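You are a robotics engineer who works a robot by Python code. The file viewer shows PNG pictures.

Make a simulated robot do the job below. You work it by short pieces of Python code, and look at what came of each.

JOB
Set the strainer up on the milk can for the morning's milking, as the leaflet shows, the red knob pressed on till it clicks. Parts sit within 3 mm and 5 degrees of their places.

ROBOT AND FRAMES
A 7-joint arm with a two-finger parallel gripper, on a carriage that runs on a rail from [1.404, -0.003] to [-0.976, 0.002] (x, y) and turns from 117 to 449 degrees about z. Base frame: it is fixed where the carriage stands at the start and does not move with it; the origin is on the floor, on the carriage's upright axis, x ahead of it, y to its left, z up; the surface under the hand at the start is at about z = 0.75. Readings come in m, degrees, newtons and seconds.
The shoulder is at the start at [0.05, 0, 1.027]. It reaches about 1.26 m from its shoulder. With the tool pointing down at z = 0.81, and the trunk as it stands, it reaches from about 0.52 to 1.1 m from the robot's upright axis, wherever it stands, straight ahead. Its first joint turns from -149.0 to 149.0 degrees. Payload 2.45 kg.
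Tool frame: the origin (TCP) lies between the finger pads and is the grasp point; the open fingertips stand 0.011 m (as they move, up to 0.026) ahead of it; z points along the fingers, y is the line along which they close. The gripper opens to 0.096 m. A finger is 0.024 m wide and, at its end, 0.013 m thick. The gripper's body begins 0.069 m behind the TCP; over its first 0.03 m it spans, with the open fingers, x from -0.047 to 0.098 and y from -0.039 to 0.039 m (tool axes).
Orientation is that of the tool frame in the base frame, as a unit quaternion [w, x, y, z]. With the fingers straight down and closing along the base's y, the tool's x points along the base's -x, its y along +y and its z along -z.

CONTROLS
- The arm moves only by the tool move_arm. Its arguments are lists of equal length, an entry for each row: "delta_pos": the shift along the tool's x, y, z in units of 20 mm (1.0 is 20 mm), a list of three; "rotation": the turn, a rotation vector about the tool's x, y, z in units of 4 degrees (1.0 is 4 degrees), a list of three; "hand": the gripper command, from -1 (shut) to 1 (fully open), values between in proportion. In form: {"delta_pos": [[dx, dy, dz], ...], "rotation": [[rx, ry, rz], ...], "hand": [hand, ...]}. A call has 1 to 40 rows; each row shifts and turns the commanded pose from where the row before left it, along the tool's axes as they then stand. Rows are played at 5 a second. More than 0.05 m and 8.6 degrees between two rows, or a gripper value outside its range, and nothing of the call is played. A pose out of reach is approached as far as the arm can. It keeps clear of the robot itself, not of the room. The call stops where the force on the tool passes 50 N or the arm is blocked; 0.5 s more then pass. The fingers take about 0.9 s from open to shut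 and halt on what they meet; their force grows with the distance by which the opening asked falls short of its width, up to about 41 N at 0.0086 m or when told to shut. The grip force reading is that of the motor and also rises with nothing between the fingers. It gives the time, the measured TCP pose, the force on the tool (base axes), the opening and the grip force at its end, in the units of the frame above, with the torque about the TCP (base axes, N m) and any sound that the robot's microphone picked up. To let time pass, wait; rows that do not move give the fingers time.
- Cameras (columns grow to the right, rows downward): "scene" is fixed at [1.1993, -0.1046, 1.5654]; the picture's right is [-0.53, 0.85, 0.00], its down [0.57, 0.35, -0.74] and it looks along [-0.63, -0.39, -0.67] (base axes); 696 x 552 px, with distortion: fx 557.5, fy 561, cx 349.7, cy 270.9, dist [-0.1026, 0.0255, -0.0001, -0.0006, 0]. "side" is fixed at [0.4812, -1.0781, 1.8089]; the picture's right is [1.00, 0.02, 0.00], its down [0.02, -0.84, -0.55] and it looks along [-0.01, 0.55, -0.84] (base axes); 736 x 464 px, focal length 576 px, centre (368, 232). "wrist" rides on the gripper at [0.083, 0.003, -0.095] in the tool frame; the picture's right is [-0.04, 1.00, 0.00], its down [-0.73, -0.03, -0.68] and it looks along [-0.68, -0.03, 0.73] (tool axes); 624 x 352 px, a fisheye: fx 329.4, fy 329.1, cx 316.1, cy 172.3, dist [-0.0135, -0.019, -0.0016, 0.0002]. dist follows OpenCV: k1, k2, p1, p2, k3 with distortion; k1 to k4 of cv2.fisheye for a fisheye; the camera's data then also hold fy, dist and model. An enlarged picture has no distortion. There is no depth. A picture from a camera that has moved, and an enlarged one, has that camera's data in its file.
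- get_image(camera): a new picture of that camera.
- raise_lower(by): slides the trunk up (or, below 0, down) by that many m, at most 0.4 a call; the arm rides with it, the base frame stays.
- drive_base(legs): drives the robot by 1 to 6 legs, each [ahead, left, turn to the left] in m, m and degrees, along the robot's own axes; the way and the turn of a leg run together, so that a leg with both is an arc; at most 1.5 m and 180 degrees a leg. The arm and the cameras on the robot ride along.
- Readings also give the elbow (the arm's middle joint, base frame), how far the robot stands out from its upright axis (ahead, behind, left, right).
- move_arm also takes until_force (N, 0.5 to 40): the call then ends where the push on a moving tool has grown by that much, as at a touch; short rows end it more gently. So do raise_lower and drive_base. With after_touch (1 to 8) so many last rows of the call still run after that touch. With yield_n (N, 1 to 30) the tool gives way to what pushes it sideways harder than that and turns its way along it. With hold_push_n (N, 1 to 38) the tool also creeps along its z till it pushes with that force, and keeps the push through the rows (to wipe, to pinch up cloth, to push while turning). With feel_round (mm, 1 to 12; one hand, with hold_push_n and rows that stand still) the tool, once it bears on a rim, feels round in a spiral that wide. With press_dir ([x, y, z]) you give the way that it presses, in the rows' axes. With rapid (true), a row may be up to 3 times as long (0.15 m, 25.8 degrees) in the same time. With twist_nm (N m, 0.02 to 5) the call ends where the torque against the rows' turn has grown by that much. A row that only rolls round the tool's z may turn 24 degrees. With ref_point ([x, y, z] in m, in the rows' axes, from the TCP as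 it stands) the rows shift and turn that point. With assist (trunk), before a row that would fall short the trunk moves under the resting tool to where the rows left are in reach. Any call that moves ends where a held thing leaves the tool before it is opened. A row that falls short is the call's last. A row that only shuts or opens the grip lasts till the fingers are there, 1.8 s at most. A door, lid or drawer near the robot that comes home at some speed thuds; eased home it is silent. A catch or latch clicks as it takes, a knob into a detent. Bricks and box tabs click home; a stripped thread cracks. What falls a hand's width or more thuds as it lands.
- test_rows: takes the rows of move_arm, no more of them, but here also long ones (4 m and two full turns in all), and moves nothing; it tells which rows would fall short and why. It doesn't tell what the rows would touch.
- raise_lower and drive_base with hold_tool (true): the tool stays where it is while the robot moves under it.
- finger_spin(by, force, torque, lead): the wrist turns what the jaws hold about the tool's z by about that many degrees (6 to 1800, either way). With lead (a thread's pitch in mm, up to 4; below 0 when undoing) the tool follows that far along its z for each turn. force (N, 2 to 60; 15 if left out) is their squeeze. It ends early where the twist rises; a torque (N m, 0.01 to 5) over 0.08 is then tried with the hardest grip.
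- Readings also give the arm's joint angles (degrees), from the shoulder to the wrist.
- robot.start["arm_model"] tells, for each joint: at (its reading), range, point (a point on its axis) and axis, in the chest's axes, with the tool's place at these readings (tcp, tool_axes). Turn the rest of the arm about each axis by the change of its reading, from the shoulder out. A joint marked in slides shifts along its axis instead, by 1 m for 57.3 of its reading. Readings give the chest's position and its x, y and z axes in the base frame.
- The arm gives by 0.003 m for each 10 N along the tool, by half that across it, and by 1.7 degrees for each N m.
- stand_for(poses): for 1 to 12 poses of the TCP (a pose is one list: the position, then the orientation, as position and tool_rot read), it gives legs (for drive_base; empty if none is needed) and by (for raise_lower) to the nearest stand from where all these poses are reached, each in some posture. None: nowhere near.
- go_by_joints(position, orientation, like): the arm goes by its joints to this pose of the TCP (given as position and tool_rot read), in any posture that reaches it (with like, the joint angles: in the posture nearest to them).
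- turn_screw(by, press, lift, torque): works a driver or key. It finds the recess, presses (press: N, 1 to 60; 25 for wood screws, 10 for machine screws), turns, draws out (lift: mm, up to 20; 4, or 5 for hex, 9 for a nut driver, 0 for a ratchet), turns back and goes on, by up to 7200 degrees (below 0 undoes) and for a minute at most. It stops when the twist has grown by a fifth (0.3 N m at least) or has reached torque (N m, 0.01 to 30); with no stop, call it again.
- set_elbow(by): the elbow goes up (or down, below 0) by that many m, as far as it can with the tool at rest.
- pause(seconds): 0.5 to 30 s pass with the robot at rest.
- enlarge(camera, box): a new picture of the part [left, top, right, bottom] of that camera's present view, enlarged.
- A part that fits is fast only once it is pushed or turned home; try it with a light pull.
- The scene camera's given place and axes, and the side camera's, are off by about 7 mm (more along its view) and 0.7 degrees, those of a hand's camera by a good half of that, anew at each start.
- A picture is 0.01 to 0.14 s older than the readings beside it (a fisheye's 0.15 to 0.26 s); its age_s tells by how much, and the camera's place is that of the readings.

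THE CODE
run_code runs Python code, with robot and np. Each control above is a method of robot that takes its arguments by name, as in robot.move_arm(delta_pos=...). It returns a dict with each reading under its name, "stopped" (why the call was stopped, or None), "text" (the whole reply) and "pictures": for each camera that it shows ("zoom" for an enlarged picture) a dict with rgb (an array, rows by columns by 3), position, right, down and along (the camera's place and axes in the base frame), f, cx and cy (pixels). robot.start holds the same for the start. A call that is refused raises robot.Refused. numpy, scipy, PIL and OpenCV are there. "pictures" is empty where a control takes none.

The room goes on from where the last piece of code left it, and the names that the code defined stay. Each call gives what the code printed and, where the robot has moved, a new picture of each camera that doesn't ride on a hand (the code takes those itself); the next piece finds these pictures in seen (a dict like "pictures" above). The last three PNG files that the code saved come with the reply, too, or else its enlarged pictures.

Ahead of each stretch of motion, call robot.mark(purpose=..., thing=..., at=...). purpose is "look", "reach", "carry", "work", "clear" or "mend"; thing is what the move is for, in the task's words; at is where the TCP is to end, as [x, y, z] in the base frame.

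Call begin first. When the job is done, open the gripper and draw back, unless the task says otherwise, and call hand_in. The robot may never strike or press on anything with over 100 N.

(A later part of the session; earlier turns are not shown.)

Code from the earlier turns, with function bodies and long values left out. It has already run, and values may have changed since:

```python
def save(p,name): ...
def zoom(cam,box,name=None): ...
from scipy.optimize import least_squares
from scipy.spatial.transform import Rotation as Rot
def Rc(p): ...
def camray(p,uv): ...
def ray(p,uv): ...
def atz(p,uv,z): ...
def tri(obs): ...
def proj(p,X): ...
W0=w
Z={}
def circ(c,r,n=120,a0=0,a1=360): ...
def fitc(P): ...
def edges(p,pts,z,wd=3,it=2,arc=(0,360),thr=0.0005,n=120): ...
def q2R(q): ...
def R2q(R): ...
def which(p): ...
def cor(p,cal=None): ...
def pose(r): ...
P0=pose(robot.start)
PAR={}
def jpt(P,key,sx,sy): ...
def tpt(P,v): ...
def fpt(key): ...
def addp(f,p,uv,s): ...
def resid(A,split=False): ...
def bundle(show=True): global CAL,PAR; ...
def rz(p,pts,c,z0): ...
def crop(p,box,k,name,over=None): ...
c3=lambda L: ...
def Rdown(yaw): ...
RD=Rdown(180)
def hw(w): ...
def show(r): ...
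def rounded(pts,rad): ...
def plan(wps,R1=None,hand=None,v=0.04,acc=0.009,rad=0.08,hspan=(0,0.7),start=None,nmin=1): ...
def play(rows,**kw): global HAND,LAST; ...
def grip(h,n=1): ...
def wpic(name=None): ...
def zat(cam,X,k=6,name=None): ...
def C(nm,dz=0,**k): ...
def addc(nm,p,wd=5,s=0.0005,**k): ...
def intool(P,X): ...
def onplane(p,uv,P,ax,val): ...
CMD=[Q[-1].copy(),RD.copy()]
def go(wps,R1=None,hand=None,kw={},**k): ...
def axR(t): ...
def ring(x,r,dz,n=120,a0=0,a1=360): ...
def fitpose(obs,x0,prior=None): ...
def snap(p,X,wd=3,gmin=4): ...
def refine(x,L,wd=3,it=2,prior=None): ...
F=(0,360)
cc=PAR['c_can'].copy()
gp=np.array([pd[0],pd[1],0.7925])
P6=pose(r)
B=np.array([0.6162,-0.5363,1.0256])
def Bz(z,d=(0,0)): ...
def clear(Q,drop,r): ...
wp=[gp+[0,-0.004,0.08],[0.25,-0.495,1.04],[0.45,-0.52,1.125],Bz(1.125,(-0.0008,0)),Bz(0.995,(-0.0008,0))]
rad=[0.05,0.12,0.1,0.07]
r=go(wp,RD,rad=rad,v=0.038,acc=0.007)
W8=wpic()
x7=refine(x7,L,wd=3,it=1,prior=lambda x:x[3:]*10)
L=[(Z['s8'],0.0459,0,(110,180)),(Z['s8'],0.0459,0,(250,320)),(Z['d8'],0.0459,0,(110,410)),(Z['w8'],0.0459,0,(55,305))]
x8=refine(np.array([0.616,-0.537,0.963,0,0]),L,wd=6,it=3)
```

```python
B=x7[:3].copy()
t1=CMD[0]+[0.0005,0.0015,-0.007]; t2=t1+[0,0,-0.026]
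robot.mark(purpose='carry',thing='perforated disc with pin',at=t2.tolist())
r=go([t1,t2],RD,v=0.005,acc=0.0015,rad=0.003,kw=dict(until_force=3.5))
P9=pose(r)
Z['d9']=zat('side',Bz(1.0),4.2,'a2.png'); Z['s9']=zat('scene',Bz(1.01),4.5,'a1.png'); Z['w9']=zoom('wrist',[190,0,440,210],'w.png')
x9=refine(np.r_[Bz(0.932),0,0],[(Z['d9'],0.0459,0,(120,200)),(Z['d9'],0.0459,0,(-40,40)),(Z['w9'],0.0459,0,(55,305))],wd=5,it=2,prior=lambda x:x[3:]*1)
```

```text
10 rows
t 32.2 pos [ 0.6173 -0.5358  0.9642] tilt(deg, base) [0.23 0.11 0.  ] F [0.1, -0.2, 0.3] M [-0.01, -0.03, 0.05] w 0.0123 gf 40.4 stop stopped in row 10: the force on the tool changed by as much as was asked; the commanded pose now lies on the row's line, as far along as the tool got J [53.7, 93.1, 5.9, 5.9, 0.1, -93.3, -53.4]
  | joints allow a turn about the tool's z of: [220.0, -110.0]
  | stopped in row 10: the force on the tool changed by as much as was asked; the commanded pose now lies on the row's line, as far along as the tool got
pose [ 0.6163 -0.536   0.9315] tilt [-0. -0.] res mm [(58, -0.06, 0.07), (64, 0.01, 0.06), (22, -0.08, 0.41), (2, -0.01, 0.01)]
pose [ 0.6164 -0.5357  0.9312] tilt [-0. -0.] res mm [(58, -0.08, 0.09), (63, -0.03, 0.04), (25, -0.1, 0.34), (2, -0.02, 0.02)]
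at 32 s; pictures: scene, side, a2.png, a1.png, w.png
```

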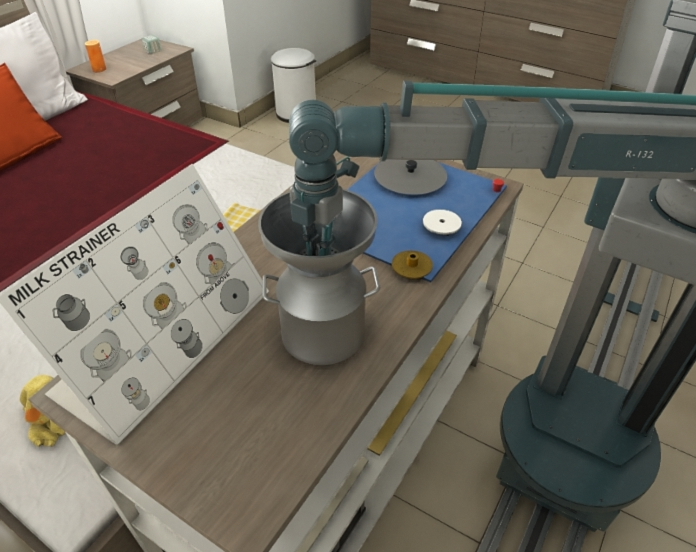

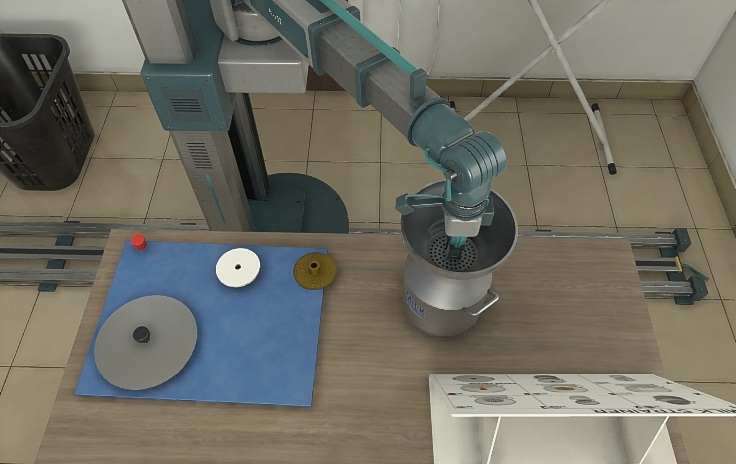

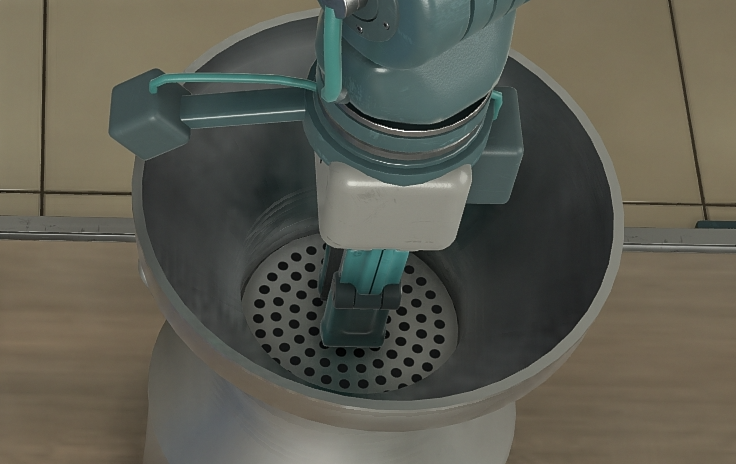

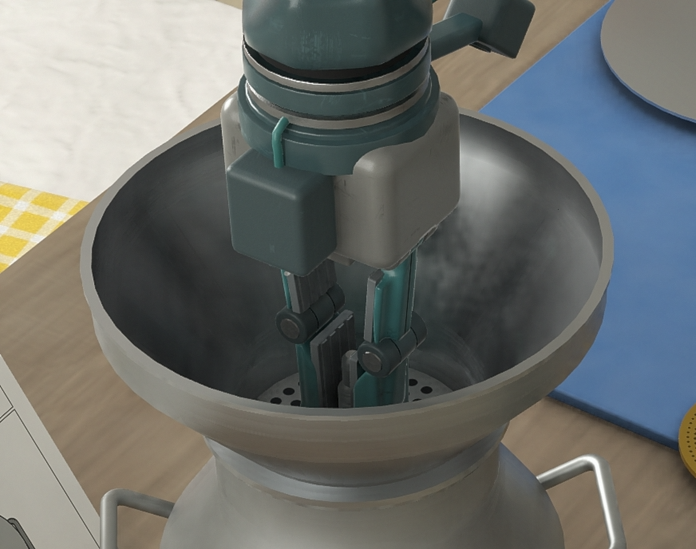

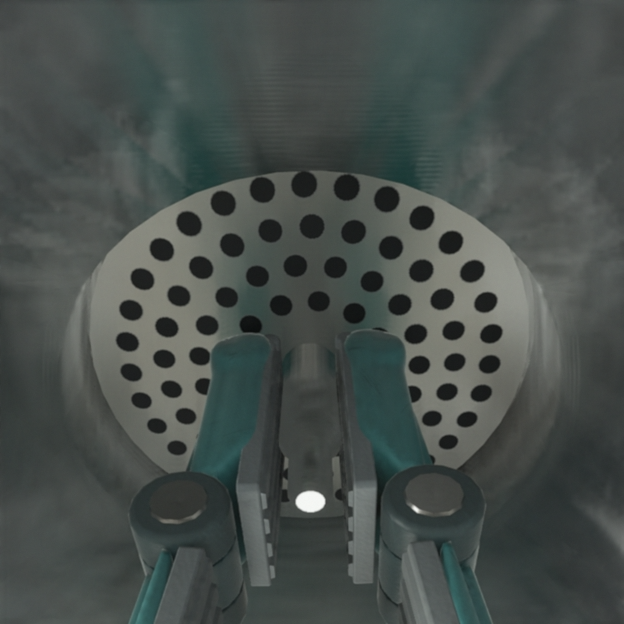

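```python
print('neck top',rz(Z['w9'],[(110,252),(190,198),(310,170),(430,192),(510,248)],B,0.95))
cf=PAR['c_fil'].copy()
for k,pts in [('s_fil',[(440,219),(380,210),(500,206)]),('d_fil',[(130,327),(80,316),(200,305)])]:
    p=cor(Z[k]); print('filter bottom',least_squares(lambda x:np.linalg.norm(atz(p,pts,x[0])[:,:2]-cf[:2],axis=1)-0.045,[0.77]).x)
CMD[0]=np.array([0.6162,-0.5358,0.9637]); CMD[1]=Rot.from_rotvec(np.radians([0.15,0.1,0])).as_matrix()@RD
robot.mark(purpose='clear',thing='perforated disc with pin',at=CMD[0].tolist())
r=grip(hw(0.03))
gf=np.array([cf[0],cf[1],0.783])
robot.mark(purpose='reach',thing='white filter disc',at=gf.tolist())
wp=[Bz(1.11),[0.46,-0.52,1.10],gf+[0.02,0,0.14],gf+[0,0,0.012]]; rad=[0.07,0.1,0.09]
print(clear(rounded([CMD[0]]+wp,rad),0.026,0.05))
r=go(wp,RD,hand=1.0,hspan=(0.25,0.7),rad=rad,v=0.042)
P10=pose(r); W10=wpic(); print(W10['position']+[0.083,-0.003,-0.095])
Z['s10']=zat('scene',gf+[0,0,0.02],6,'a1.png'); Z['d10']=zat('side',gf+[0,0,0.02],5,'a2.png'); Z['w10']=zoom('wrist',[150,20,480,250],'w.png')
```

```text
neck top (array([0.0474, 0.9558]), array([-1.5418, -0.9725,  0.2324,  1.1053,  1.1766]))
filter bottom [0.77]
filter bottom [0.7714]
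t 33.4 pos [ 0.6173 -0.5358  0.9642] tilt(deg, base) [0.23 0.11 0.  ] F [1.0, -0.1, -0.8] M [-0.01, 0.01, 0.0] w 0.0295 gf 0.1 stop None J [53.7, 93.1, 5.9, 5.9, 0.1, -93.3, -53.4]
  | mean force: [-0.1, 0.04, 0.21]
  | joints allow a turn about the tool's z of: [220.0, -110.0]
0.03421599612135151
21 rows
t 38.1 pos [ 0.1952 -0.4793  0.7971] tilt(deg, base) [-0.11  0.23  0.  ] F [0.3, -0.4, 1.1] M [0.01, 0.01, 0.0] w 0.0955 gf 0.1 stop None J [93.2, 74.7, 1.1, 1.1, -0.1, -74.6, -93.0]
  | joints allow a turn about the tool's z of: [260.0, -80.0]
[ 0.1961 -0.4776  0.7973]
at 38 s; pictures: scene, side, a1.png, a2.png, w.png
```

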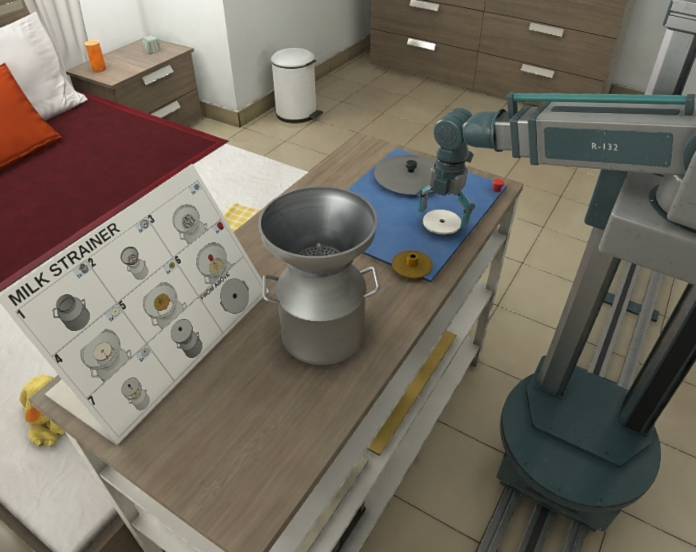

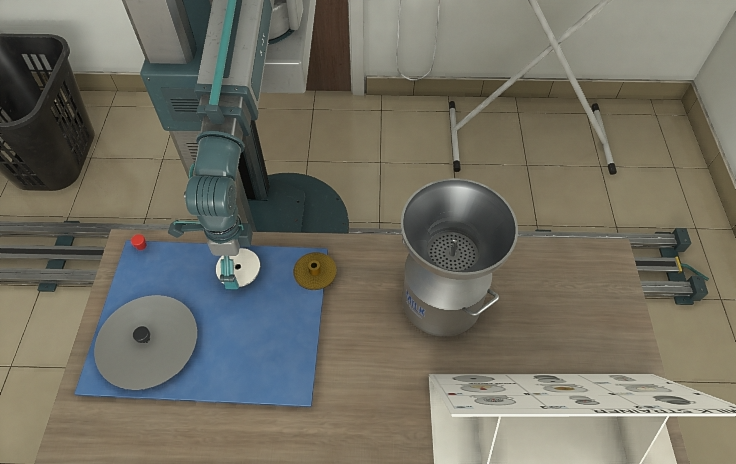

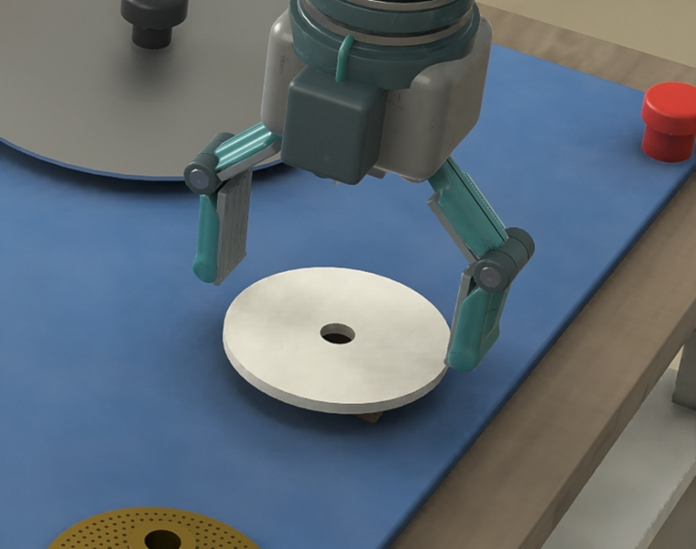

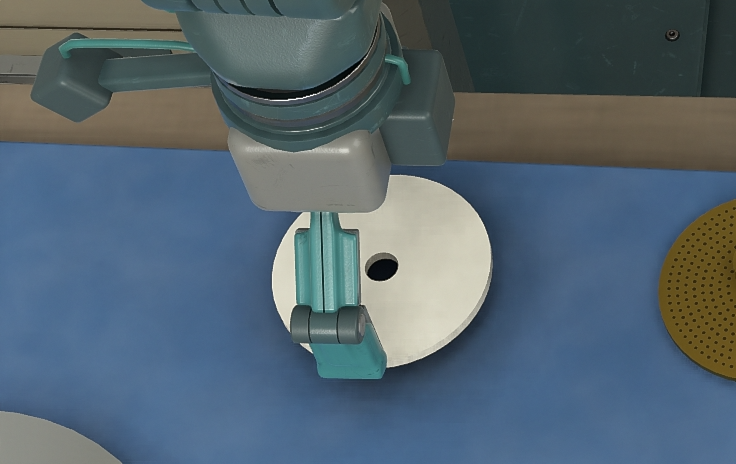

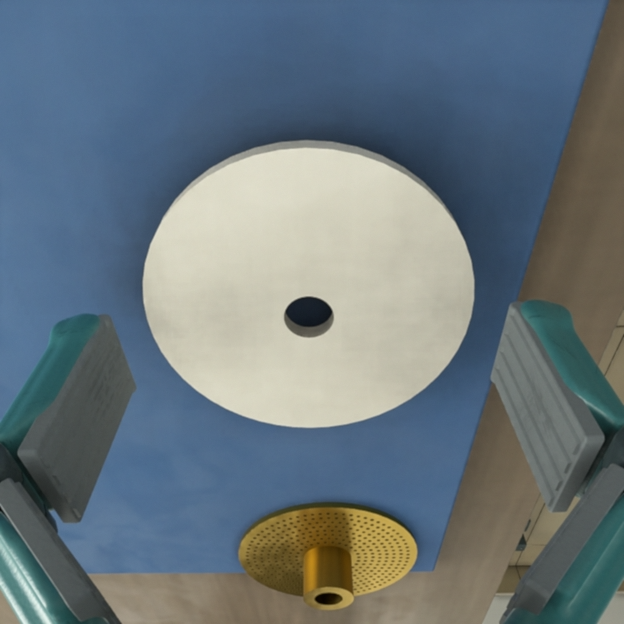

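```python
def toolfix(P,key,obs):
    # shift of the tool from its reading, from finger joint caps seen by the fixed cameras
    def f(x):
        R=[]
        for p,sx,sy,uv in obs:
            o,d=ray(cor(p),uv); v=jpt(P,key,sx,sy)(PAR)+x-o; R.append(v-d[0]*(d[0]@v))
        return np.concatenate(R)
    s=least_squares(f,np.zeros(3),x_scale=0.001); print('tool at',P[0]+s.x,'res',abs(s.fun).max()); return P[0]+s.x
T10=toolfix(P10,'j0',[(Z['s10'],-1,-1,(200,178.5)),(Z['s10'],-1,1,(490,276.5)),(Z['d10'],-1,-1,(361,324.5))])
p=cor(Z['w10'])
xf=refine(np.r_[cf,0,0],[(Z['w10'],0.045,0,F),(Z['w10'],0.0069,0,F)],wd=4,it=3,prior=lambda x:x[3:]*10)
# pad tip corners seen by the wrist camera, in the same (camera-borne) frame
def cam_tool(w):
    R=Rc(w)@Rc(W0).T@P0[1]; return w['position']-R@np.array([0.083,0.003,-0.095]),R
Pw=cam_tool(W10); print('filter in tool',intool(Pw,xf[:3]))
print(onplane(Z['w10'],[(108,315),(511,303)],Pw,0,0.0115),onplane(Z['w10'],[(136,387),(491,377)],Pw,0,-0.0115))
Z['s11']=zat('scene',Bz(0.97),6,'a1.png'); Z['d11']=zat('side',Bz(0.96),6,'a2.png')
```

```text
tool at [ 0.195  -0.4792  0.7981] res 0.0005254772175505851
pose [ 0.1961 -0.4788  0.7732] tilt [-0.  0.] res mm [(41, -0.03, 0.05), (37, -0.05, 0.05), (2, 0.0, 0.0)]
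pose [ 0.1961 -0.4788  0.7732] tilt [-0.  0.] res mm [(78, -0.01, 0.03), (80, -0.05, 0.05), (2, 0.0, 0.0)]
pose [ 0.1961 -0.4788  0.7732] tilt [-0.  0.] res mm [(77, 0.0, 0.06), (80, -0.08, 0.08), (2, -0.0, 0.0)]
filter in tool [-0.     -0.0009  0.0241]
[[ 0.0115 -0.0498  0.0113]
 [ 0.0115  0.0487  0.011 ]] [[-0.0115 -0.0488  0.0099]
 [-0.0115  0.0481  0.0099]]
at 38 s; pictures: a1.png, a2.png
```

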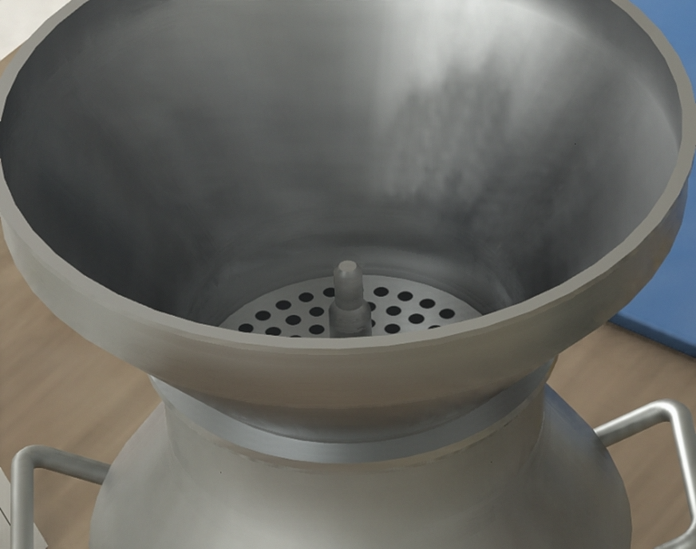

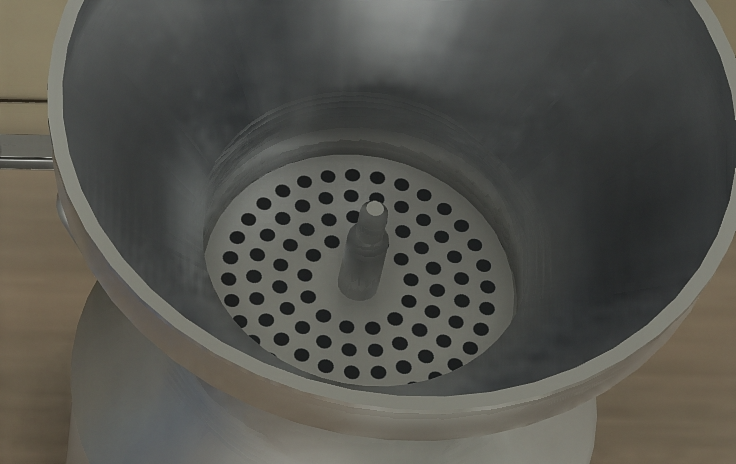

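```python
PIN,e=tri([(cor(Z['s11']),(347.5,266)),(cor(Z['d11']),(375,208))]); print('pin tip',PIN,e)
CMD[0]=np.array([0.1953,-0.4791,0.7980])
gf=CMD[0]+[0.0006,-0.0006,-0.016]
robot.mark(purpose='reach',thing='white filter disc',at=gf.tolist())
r=go([gf],RD,acc=0.003,v=0.008)
if not r['stopped'] and abs(r['contact_force'][2])<3:
    r=grip(hw(0.0862))
P12=pose(r); W12=wpic(); Pw=cam_tool(W12); print(Pw[0])
Z['s12']=zat('scene',gf+[0,0,0.02],6,'a1.png'); Z['w12']=zoom('wrist',[150,20,480,250],'w.png')
xf=refine(np.r_[Pw[0]+[0,-0.0003,-0.008],0,0],[(Z['w12'],0.045,0,F),(Z['w12'],0.0069,0,F)],wd=4,it=3)
print('filter in tool',intool(Pw,xf[:3]))
```

```text
pin tip [ 0.6164 -0.5364  0.9733] [np.float64(7.65494488147082e-05), np.float64(7.654944881470448e-05)]
5 rows
t 39.4 pos [ 0.1973 -0.4809  0.7804] tilt(deg, base) [0.   0.23 0.  ] F [-1.2, 0.6, 0.8] M [0.01, 0.03, -0.02] w 0.0955 gf 0.1 stop None J [93.1, 72.9, 1.2, 1.2, -0.1, -72.8, -92.9]
  | joints allow a turn about the tool's z of: [260.0, -80.0]
t 39.9 pos [ 0.1973 -0.481   0.7806] tilt(deg, base) [0.   0.23 0.  ] F [0.4, -0.5, 1.1] M [0.04, -0.02, -0.01] w 0.0899 gf 13.4 stop None J [93.1, 72.9, 1.2, 1.2, -0.1, -72.9, -92.9]
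  | mean force: [-0.66, -0.07, 0.21]
  | joints allow a turn about the tool's z of: [260.0, -80.0]
[ 0.1961 -0.4797  0.7799]
pose [ 0.1955 -0.48    0.7733] tilt [-2.95  1.38] res mm [(24, -0.04, 0.13), (30, -0.32, 0.51)]
pose [ 0.1952 -0.4794  0.7753] tilt [-1.78  0.03] res mm [(41, 0.0, 0.04), (36, -0.07, 0.08)]
pose [ 0.1949 -0.4793  0.7758] tilt [-1.42  0.22] res mm [(77, -0.01, 0.03), (80, -0.04, 0.04)]
filter in tool [0.0012 0.0005 0.004 ]
at 40 s; pictures: scene, side, a1.png, w.png
```

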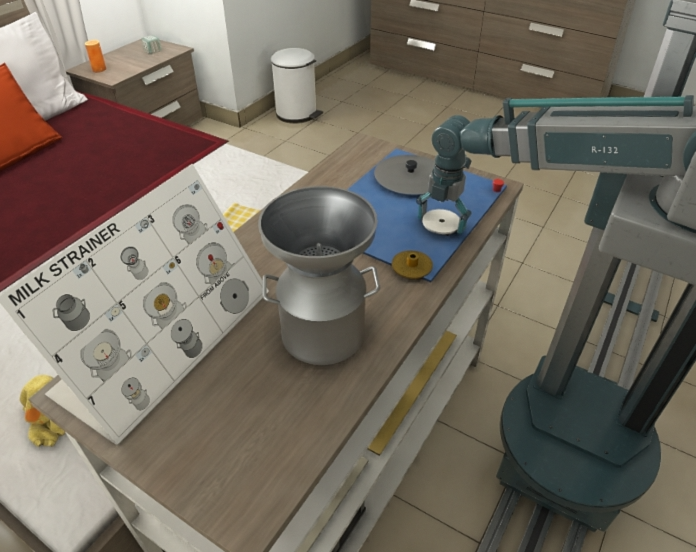

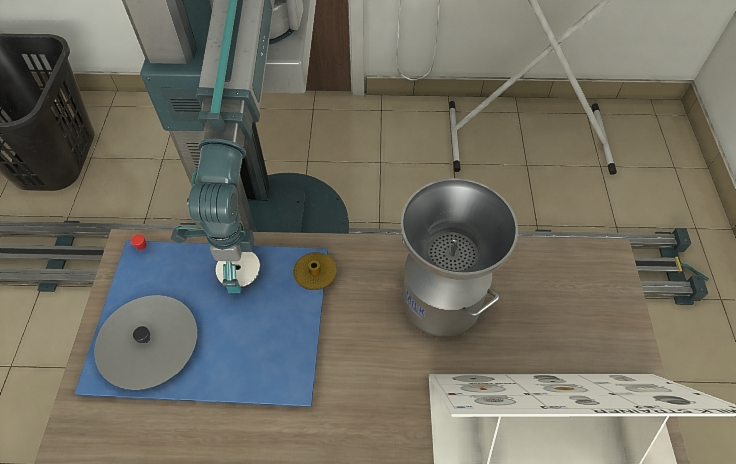

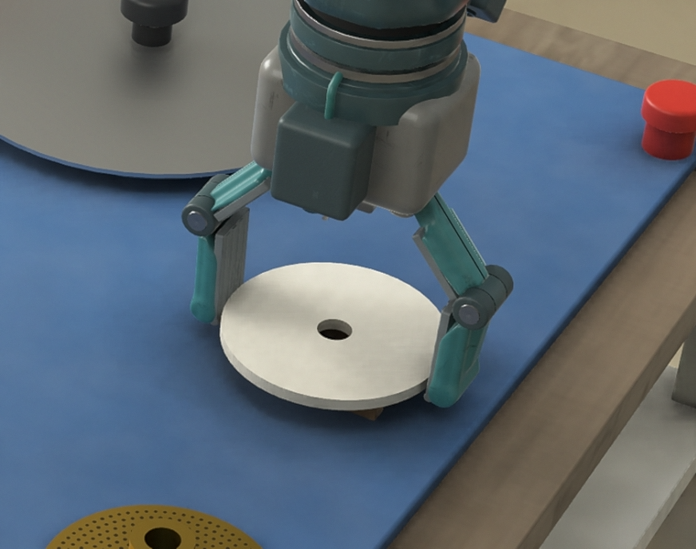

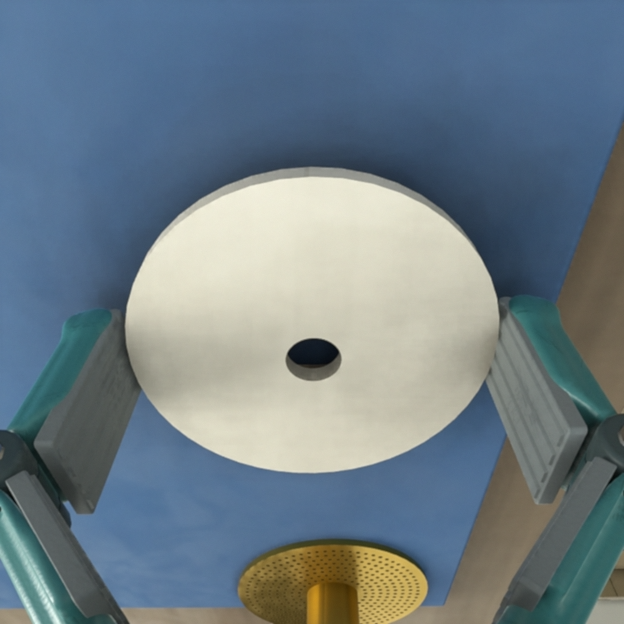

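```python
def Pz(z,d=(0,0)): return np.array([PIN[0]+d[0],PIN[1]+d[1],z])
CMD[0]=np.array([0.1962,-0.4800,0.7808])
wp=[CMD[0]+[0,0,0.09],[0.33,-0.505,1.04],[0.47,-0.522,1.10],Pz(1.10,(0.0006,0)),Pz(0.992,(0.0006,0))]
rad=[0.06,0.12,0.1,0.06]
print(clear(rounded([CMD[0]]+wp,rad),0.014,0.062))
robot.mark(purpose='carry',thing='white filter disc',at=Pz(0.981).tolist())
r=go(wp,RD,rad=rad,v=0.035,acc=0.007)
P13=pose(r); W13=wpic(); Pw=cam_tool(W13); print(Pw[0])
Z['s13']=zat('scene',Bz(1.0),5,'a1.png'); Z['d13']=zat('side',Bz(1.0),5,'a2.png'); Z['w13']=zoom('wrist',[150,20,480,250],'w.png')
xf=refine(np.r_[Pw[0]+[-0.001,0.0003,-0.0045],0,0],[(Z['w13'],0.045,0,F),(Z['w13'],0.0069,0,F)],wd=4,it=3)
print('filter in tool',intool(Pw,xf[:3]))
```

```text
0.046633026780627196
25 rows
t 45.5 pos [ 0.6172 -0.5359  0.9914] tilt(deg, base) [-0.11  0.23  0.  ] F [0.4, -0.1, -0.3] M [0.02, 0.0, 0.01] w 0.0899 gf 12.9 stop None J [53.7, 95.3, 6.0, 6.0, -0.1, -95.3, -53.5]
  | joints allow a turn about the tool's z of: [220.0, -110.0]
[ 0.6181 -0.5358  0.9907]
pose [ 0.6169 -0.5361  0.9859] tilt [-0.52  0.41] res mm [(71, 0.01, 0.03), (80, -0.01, 0.02)]
pose [ 0.6169 -0.5361  0.9858] tilt [-0.53  0.39] res mm [(80, 0.01, 0.02), (80, 0.0, 0.0)]
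pose [ 0.6169 -0.5361  0.9858] tilt [-0.55  0.39] res mm [(80, 0.0, 0.01), (80, -0.0, 0.0)]
filter in tool [ 0.0012 -0.0003  0.0049]
at 45 s; pictures: scene, side, a1.png, a2.png, w.png
```

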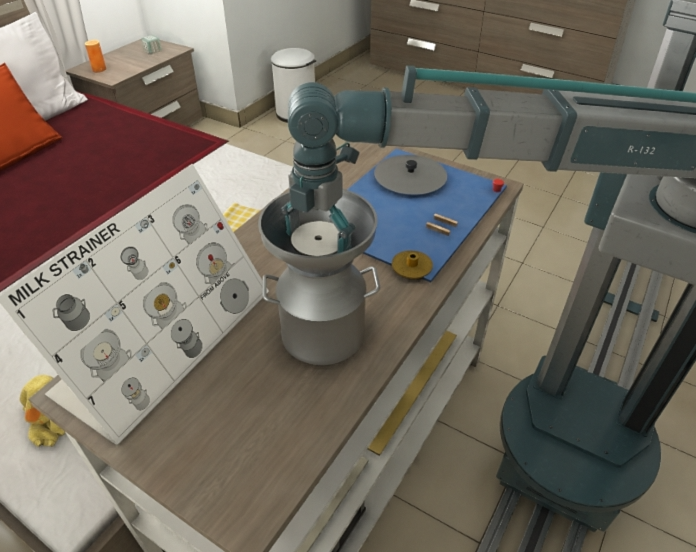

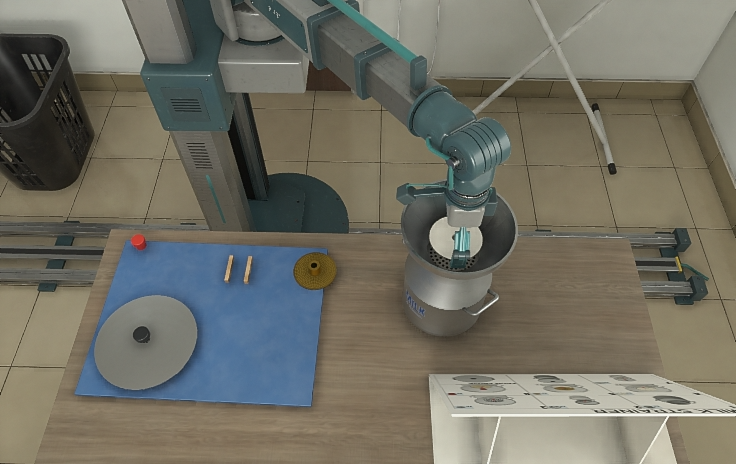

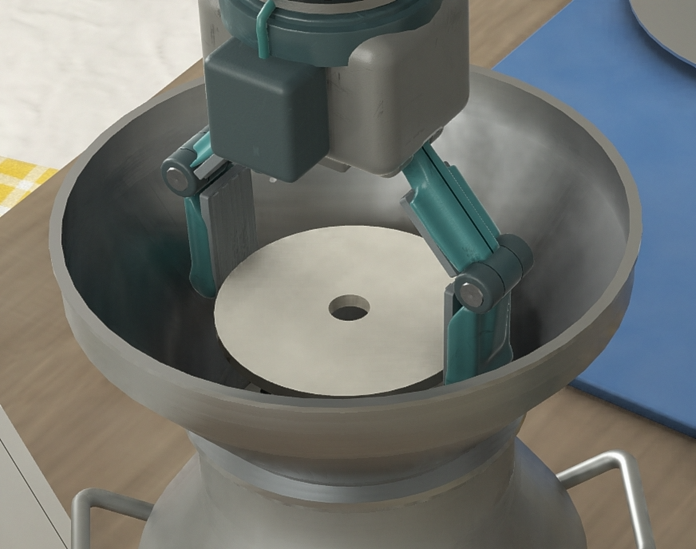

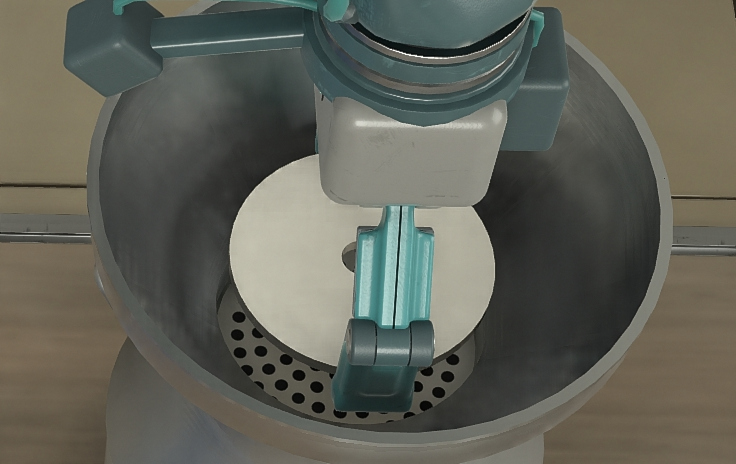

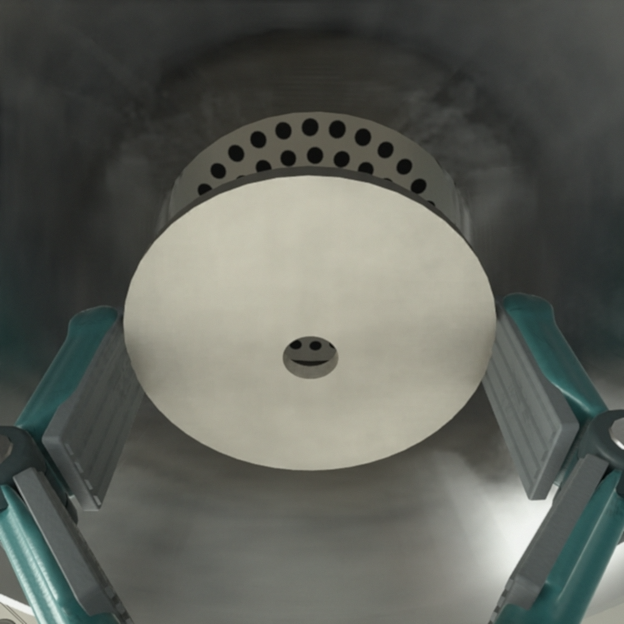

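```python
x13=refine(xf,[(Z['s13'],0.045,0,(130,420)),(Z['s13'],0.0069,0,F),(Z['d13'],0.045,0,(110,250)),(Z['d13'],0.045,0,(-40,30))],wd=5,it=3)
print(x13[:3]-PIN)
```

```text
pose [ 0.6156 -0.5372  0.986 ] tilt [-0.48  0.13] res mm [(76, -0.07, 0.07), (78, -0.02, 0.03), (80, -0.12, 0.12), (80, -0.11, 0.11)]
pose [ 0.6156 -0.5372  0.986 ] tilt [-0.48  0.14] res mm [(77, -0.02, 0.06), (80, -0.0, 0.02), (80, -0.16, 0.16), (80, -0.1, 0.1)]
pose [ 0.6156 -0.5372  0.986 ] tilt [-0.5   0.14] res mm [(77, -0.01, 0.08), (80, 0.0, 0.0), (80, -0.09, 0.09), (80, -0.09, 0.09)]
[-0.0008 -0.0008  0.0127]
at 45 s; pictures: none, as the robot has not moved
```

```python
t1=CMD[0]+[0.0006,0.0006,-0.005]; t2=t1+[0,0,-0.007]
robot.mark(purpose='carry',thing='white filter disc',at=t2.tolist())
r=go([t1,t2],RD,v=0.0025,acc=0.0012,rad=0.003,kw=dict(until_force=3))
W14=wpic(); Pw=cam_tool(W14); print(Pw[0])
Z['s14']=zat('scene',Bz(1.0),5,'a1.png'); Z['d14']=zat('side',Bz(1.0),5,'a2.png'); Z['w14']=zoom('wrist',[250,100,380,210],'w.png')
x=x13.copy(); x[:3]+=[0.0006,0.0006,pose(r)[0][2]-P13[0][2]]
x14=refine(x,[(Z['s14'],0.045,0,(130,300)),(Z['s14'],0.0069,0,F),(Z['d14'],0.045,0,(110,250)),(Z['d14'],0.045,0,(-40,30))],wd=5,it=3)
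print(x14[:3]-PIN)
```

```text
7 rows
t 47.2 pos [ 0.618  -0.5378  0.9786] tilt(deg, base) [0.   0.23 0.  ] F [-0.3, -0.3, -1.0] M [0.04, 0.01, 0.02] w 0.0899 gf 13.6 stop None J [53.6, 94.4, 6.0, 6.0, -0.1, -94.4, -53.4]
  | joints allow a turn about the tool's z of: [220.0, -110.0]
[ 0.6201 -0.537   0.9795]
pose [ 0.6169 -0.5374  0.9746] tilt [-0.53  0.19] res mm [(75, -0.1, 0.11), (80, -0.04, 0.09), (80, -0.13, 0.13), (80, -0.11, 0.11)]
pose [ 0.6169 -0.5374  0.9746] tilt [-0.52  0.21] res mm [(71, -0.09, 0.11), (80, -0.01, 0.1), (80, -0.1, 0.1), (80, -0.09, 0.09)]
pose [ 0.6169 -0.5374  0.9746] tilt [-0.51  0.21] res mm [(71, -0.1, 0.1), (80, -0.0, 0.1), (80, -0.1, 0.1), (80, -0.09, 0.09)]
[ 0.0005 -0.001   0.0013]
at 47 s; pictures: scene, side, a1.png, a2.png, w.png
```

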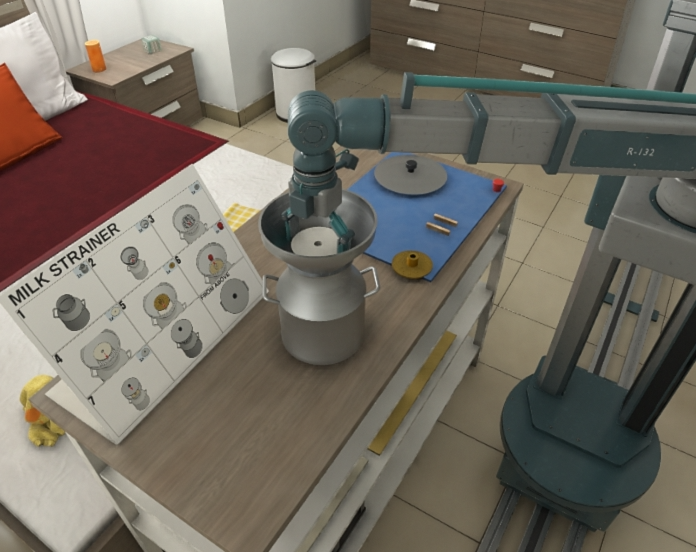

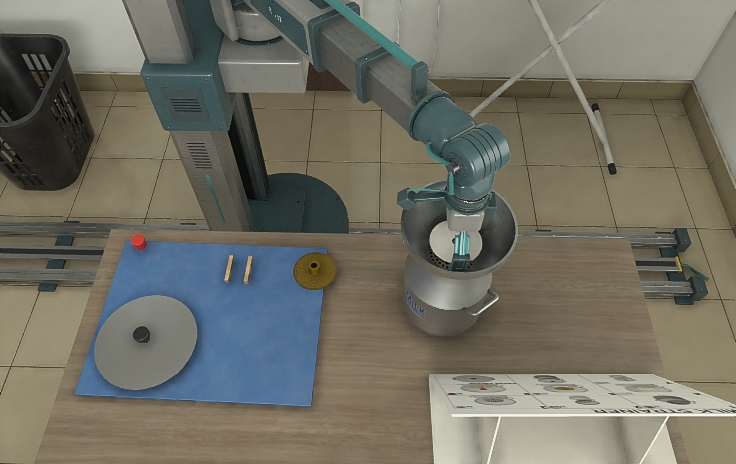

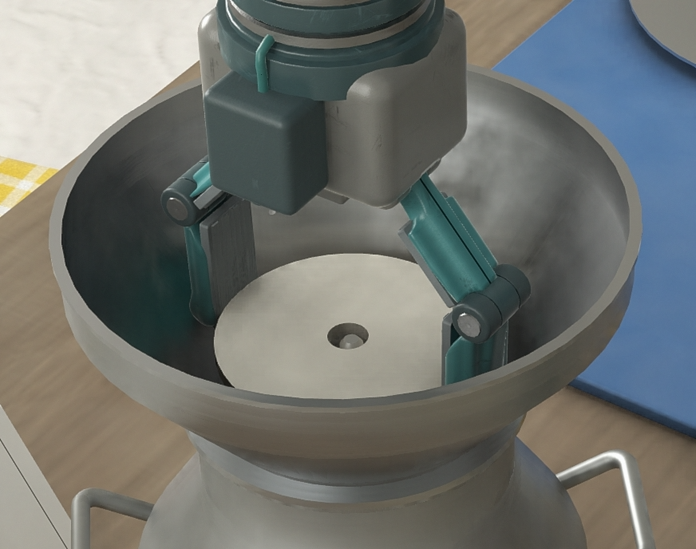

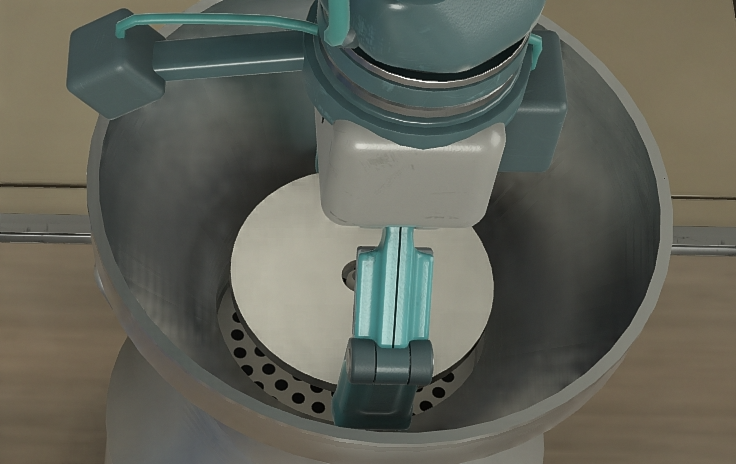

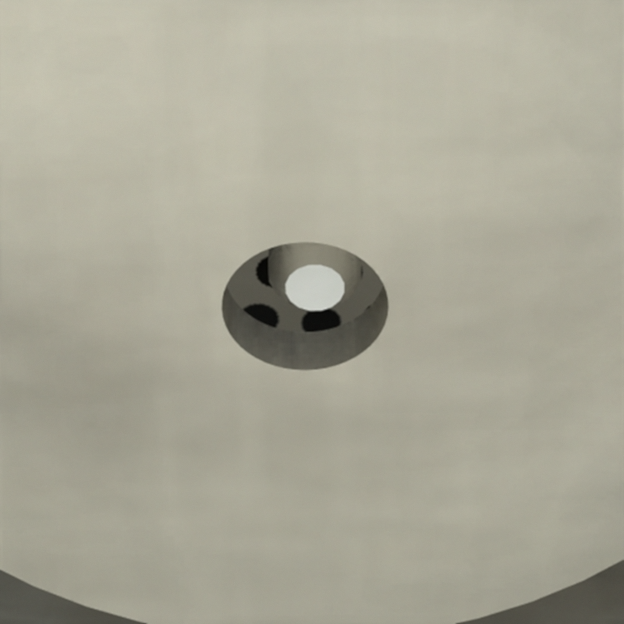

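```python
robot.mark(purpose='clear',thing='white filter disc',at=CMD[0].tolist())
r=grip(hw(0.0945))
Z['s15']=zat('scene',Bz(1.0),5,'a1.png'); Z['d15']=zat('side',Bz(1.0),5,'a2.png'); Z['w15']=zoom('wrist',[150,20,480,250],'w.png')
```

```text
t 48.0 pos [ 0.6179 -0.5377  0.9783] tilt(deg, base) [-0.11  0.23  0.  ] F [0.0, -0.9, -0.2] M [-0.01, 0.02, -0.04] w 0.0939 gf 0.0 stop None J [53.6, 94.3, 6.0, 6.0, -0.1, -94.4, -53.4]
  | mean force: [0.0, 0.15, -0.11]
  | joints allow a turn about the tool's z of: [220.0, -110.0]
at 48 s; pictures: scene, side, a1.png, a2.png, w.png
```

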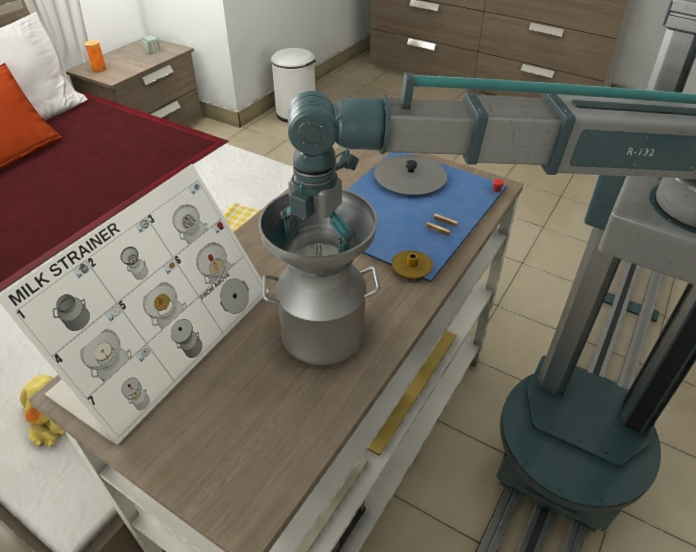

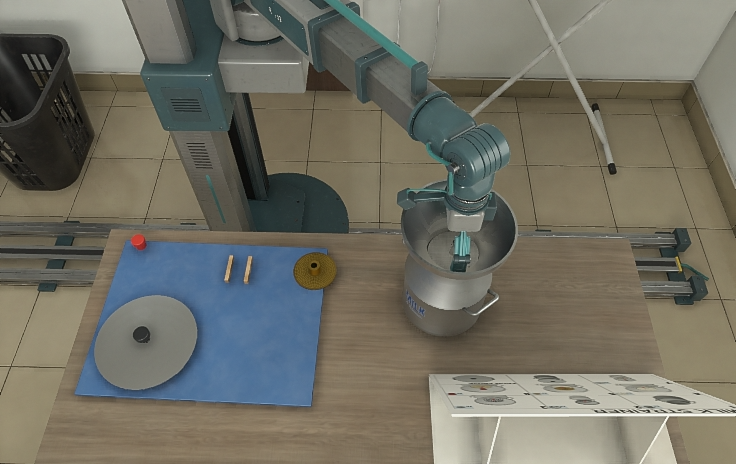

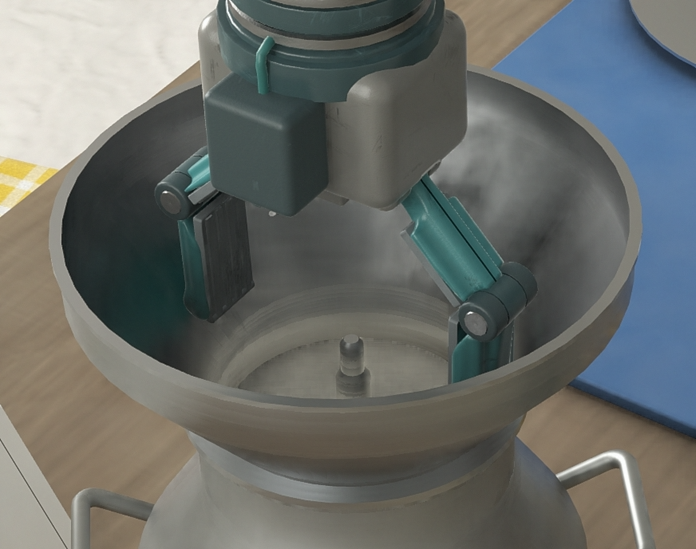

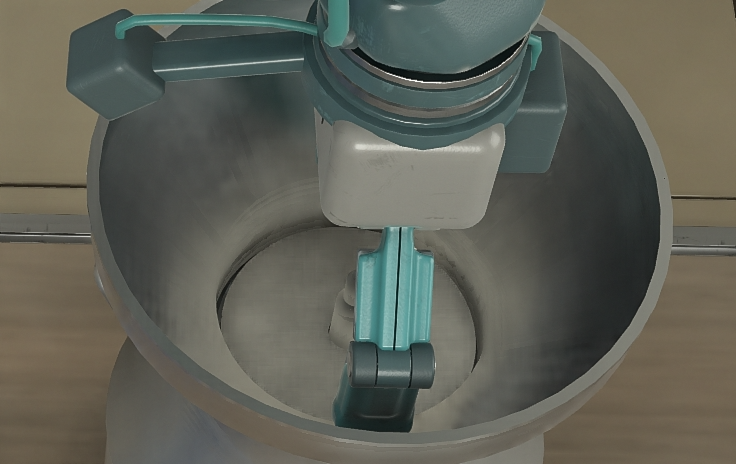

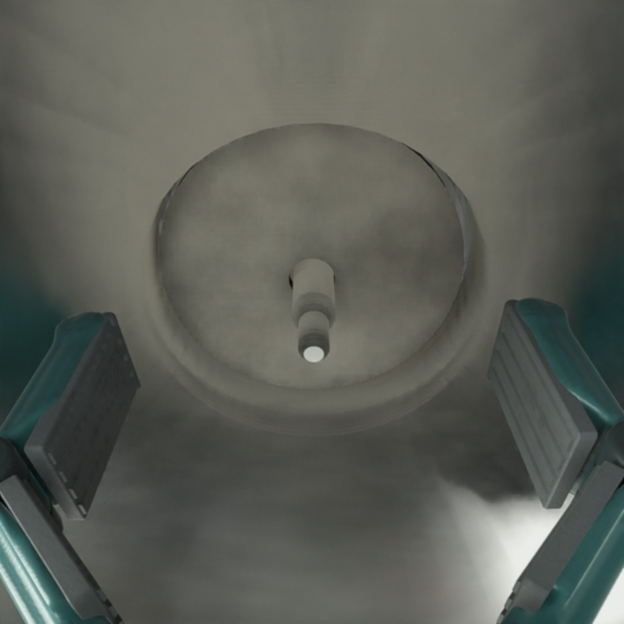

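```python
ch=PAR['c_hub'].copy(); gh=np.array([ch[0],ch[1],0.7925]); print(ch)
CMD[0]=np.array([0.6178,-0.5366,0.9792]); CMD[1]=Rot.from_rotvec(np.radians([-0.05,0.2,0])).as_matrix()@RD
robot.mark(purpose='reach',thing='brass disc',at=gh.tolist())
wp=[Bz(1.10),[0.44,-0.497,1.10],gh+[0,0,0.17],gh]; rad=[0.06,0.08,0.08]
print(clear(rounded([CMD[0]]+wp,rad),0.026,0.062))
r=go(wp,RD,hand=hw(0.046),hspan=(0.1,0.7),rad=rad,v=0.04,acc=0.007)
P16=pose(r); W16=wpic('w.png'); Pw=cam_tool(W16); print(Pw[0])
Z['s16']=zat('scene',Bz(0.97),6,'a1.png'); Z['d16']=zat('side',Bz(0.96),6,'a2.png'); Z['w16']=zoom('wrist',[190,0,440,210],'w.png')
x=refine(np.r_[Bz(0.937),0,0],[(Z['d16'],0.045,0,(-20,190)),(Z['s16'],0.045,0,(170,260))],wd=5,it=3)
xh=refine(np.r_[PAR['c_brass'],0,0],[(Z['w16'],0.045,0,(90,270)),(Z['w16'],0.0067,0.021,F)],wd=7,it=3,prior=lambda x:x[3:]*1); print(intool(Pw,xh[:3]))
```

```text
[ 0.3537 -0.4776  0.7823]
0.032935740065743735
21 rows
t 52.6 pos [ 0.3536 -0.4787  0.7927] tilt(deg, base) [ 0.11 -0.11 -0.11] F [0.0, 0.4, -0.5] M [-0.01, 0.02, 0.03] w 0.0454 gf 0.0 stop None J [74.7, 74.7, 1.5, 1.5, 0.2, -74.8, -74.6]
  | joints allow a turn about the tool's z of: [240.0, -90.0]
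[ 0.3547 -0.478   0.7925]
pose [ 0.6169 -0.5369  0.9368] tilt [0.21 0.72] res mm [(77, -0.03, 0.12), (68, 0.02, 0.5)]
pose [ 0.617  -0.5367  0.9368] tilt [-0.27  0.93] res mm [(80, -0.03, 0.1), (63, 0.03, 0.3)]
pose [ 0.617  -0.5365  0.9368] tilt [-0.64  0.9 ] res mm [(80, -0.06, 0.11), (63, 0.0, 0.19)]
pose [ 0.3543 -0.478   0.7576] tilt [-0.  0.] res mm [(76, -0.0, 0.03), (33, -0.03, 0.03), (2, -0.01, 0.01)]
pose [ 0.3543 -0.478   0.7576] tilt [-0.  0.] res mm [(80, -0.03, 0.03), (80, -0.04, 0.04), (2, -0.01, 0.02)]
pose [ 0.3543 -0.478   0.7576] tilt [-0.  0.] res mm [(80, -0.04, 0.04), (80, -0.03, 0.03), (2, -0.01, 0.02)]
[ 0.0005 -0.      0.0348]
at 53 s; pictures: scene, side, a1.png, a2.png, w.png
```

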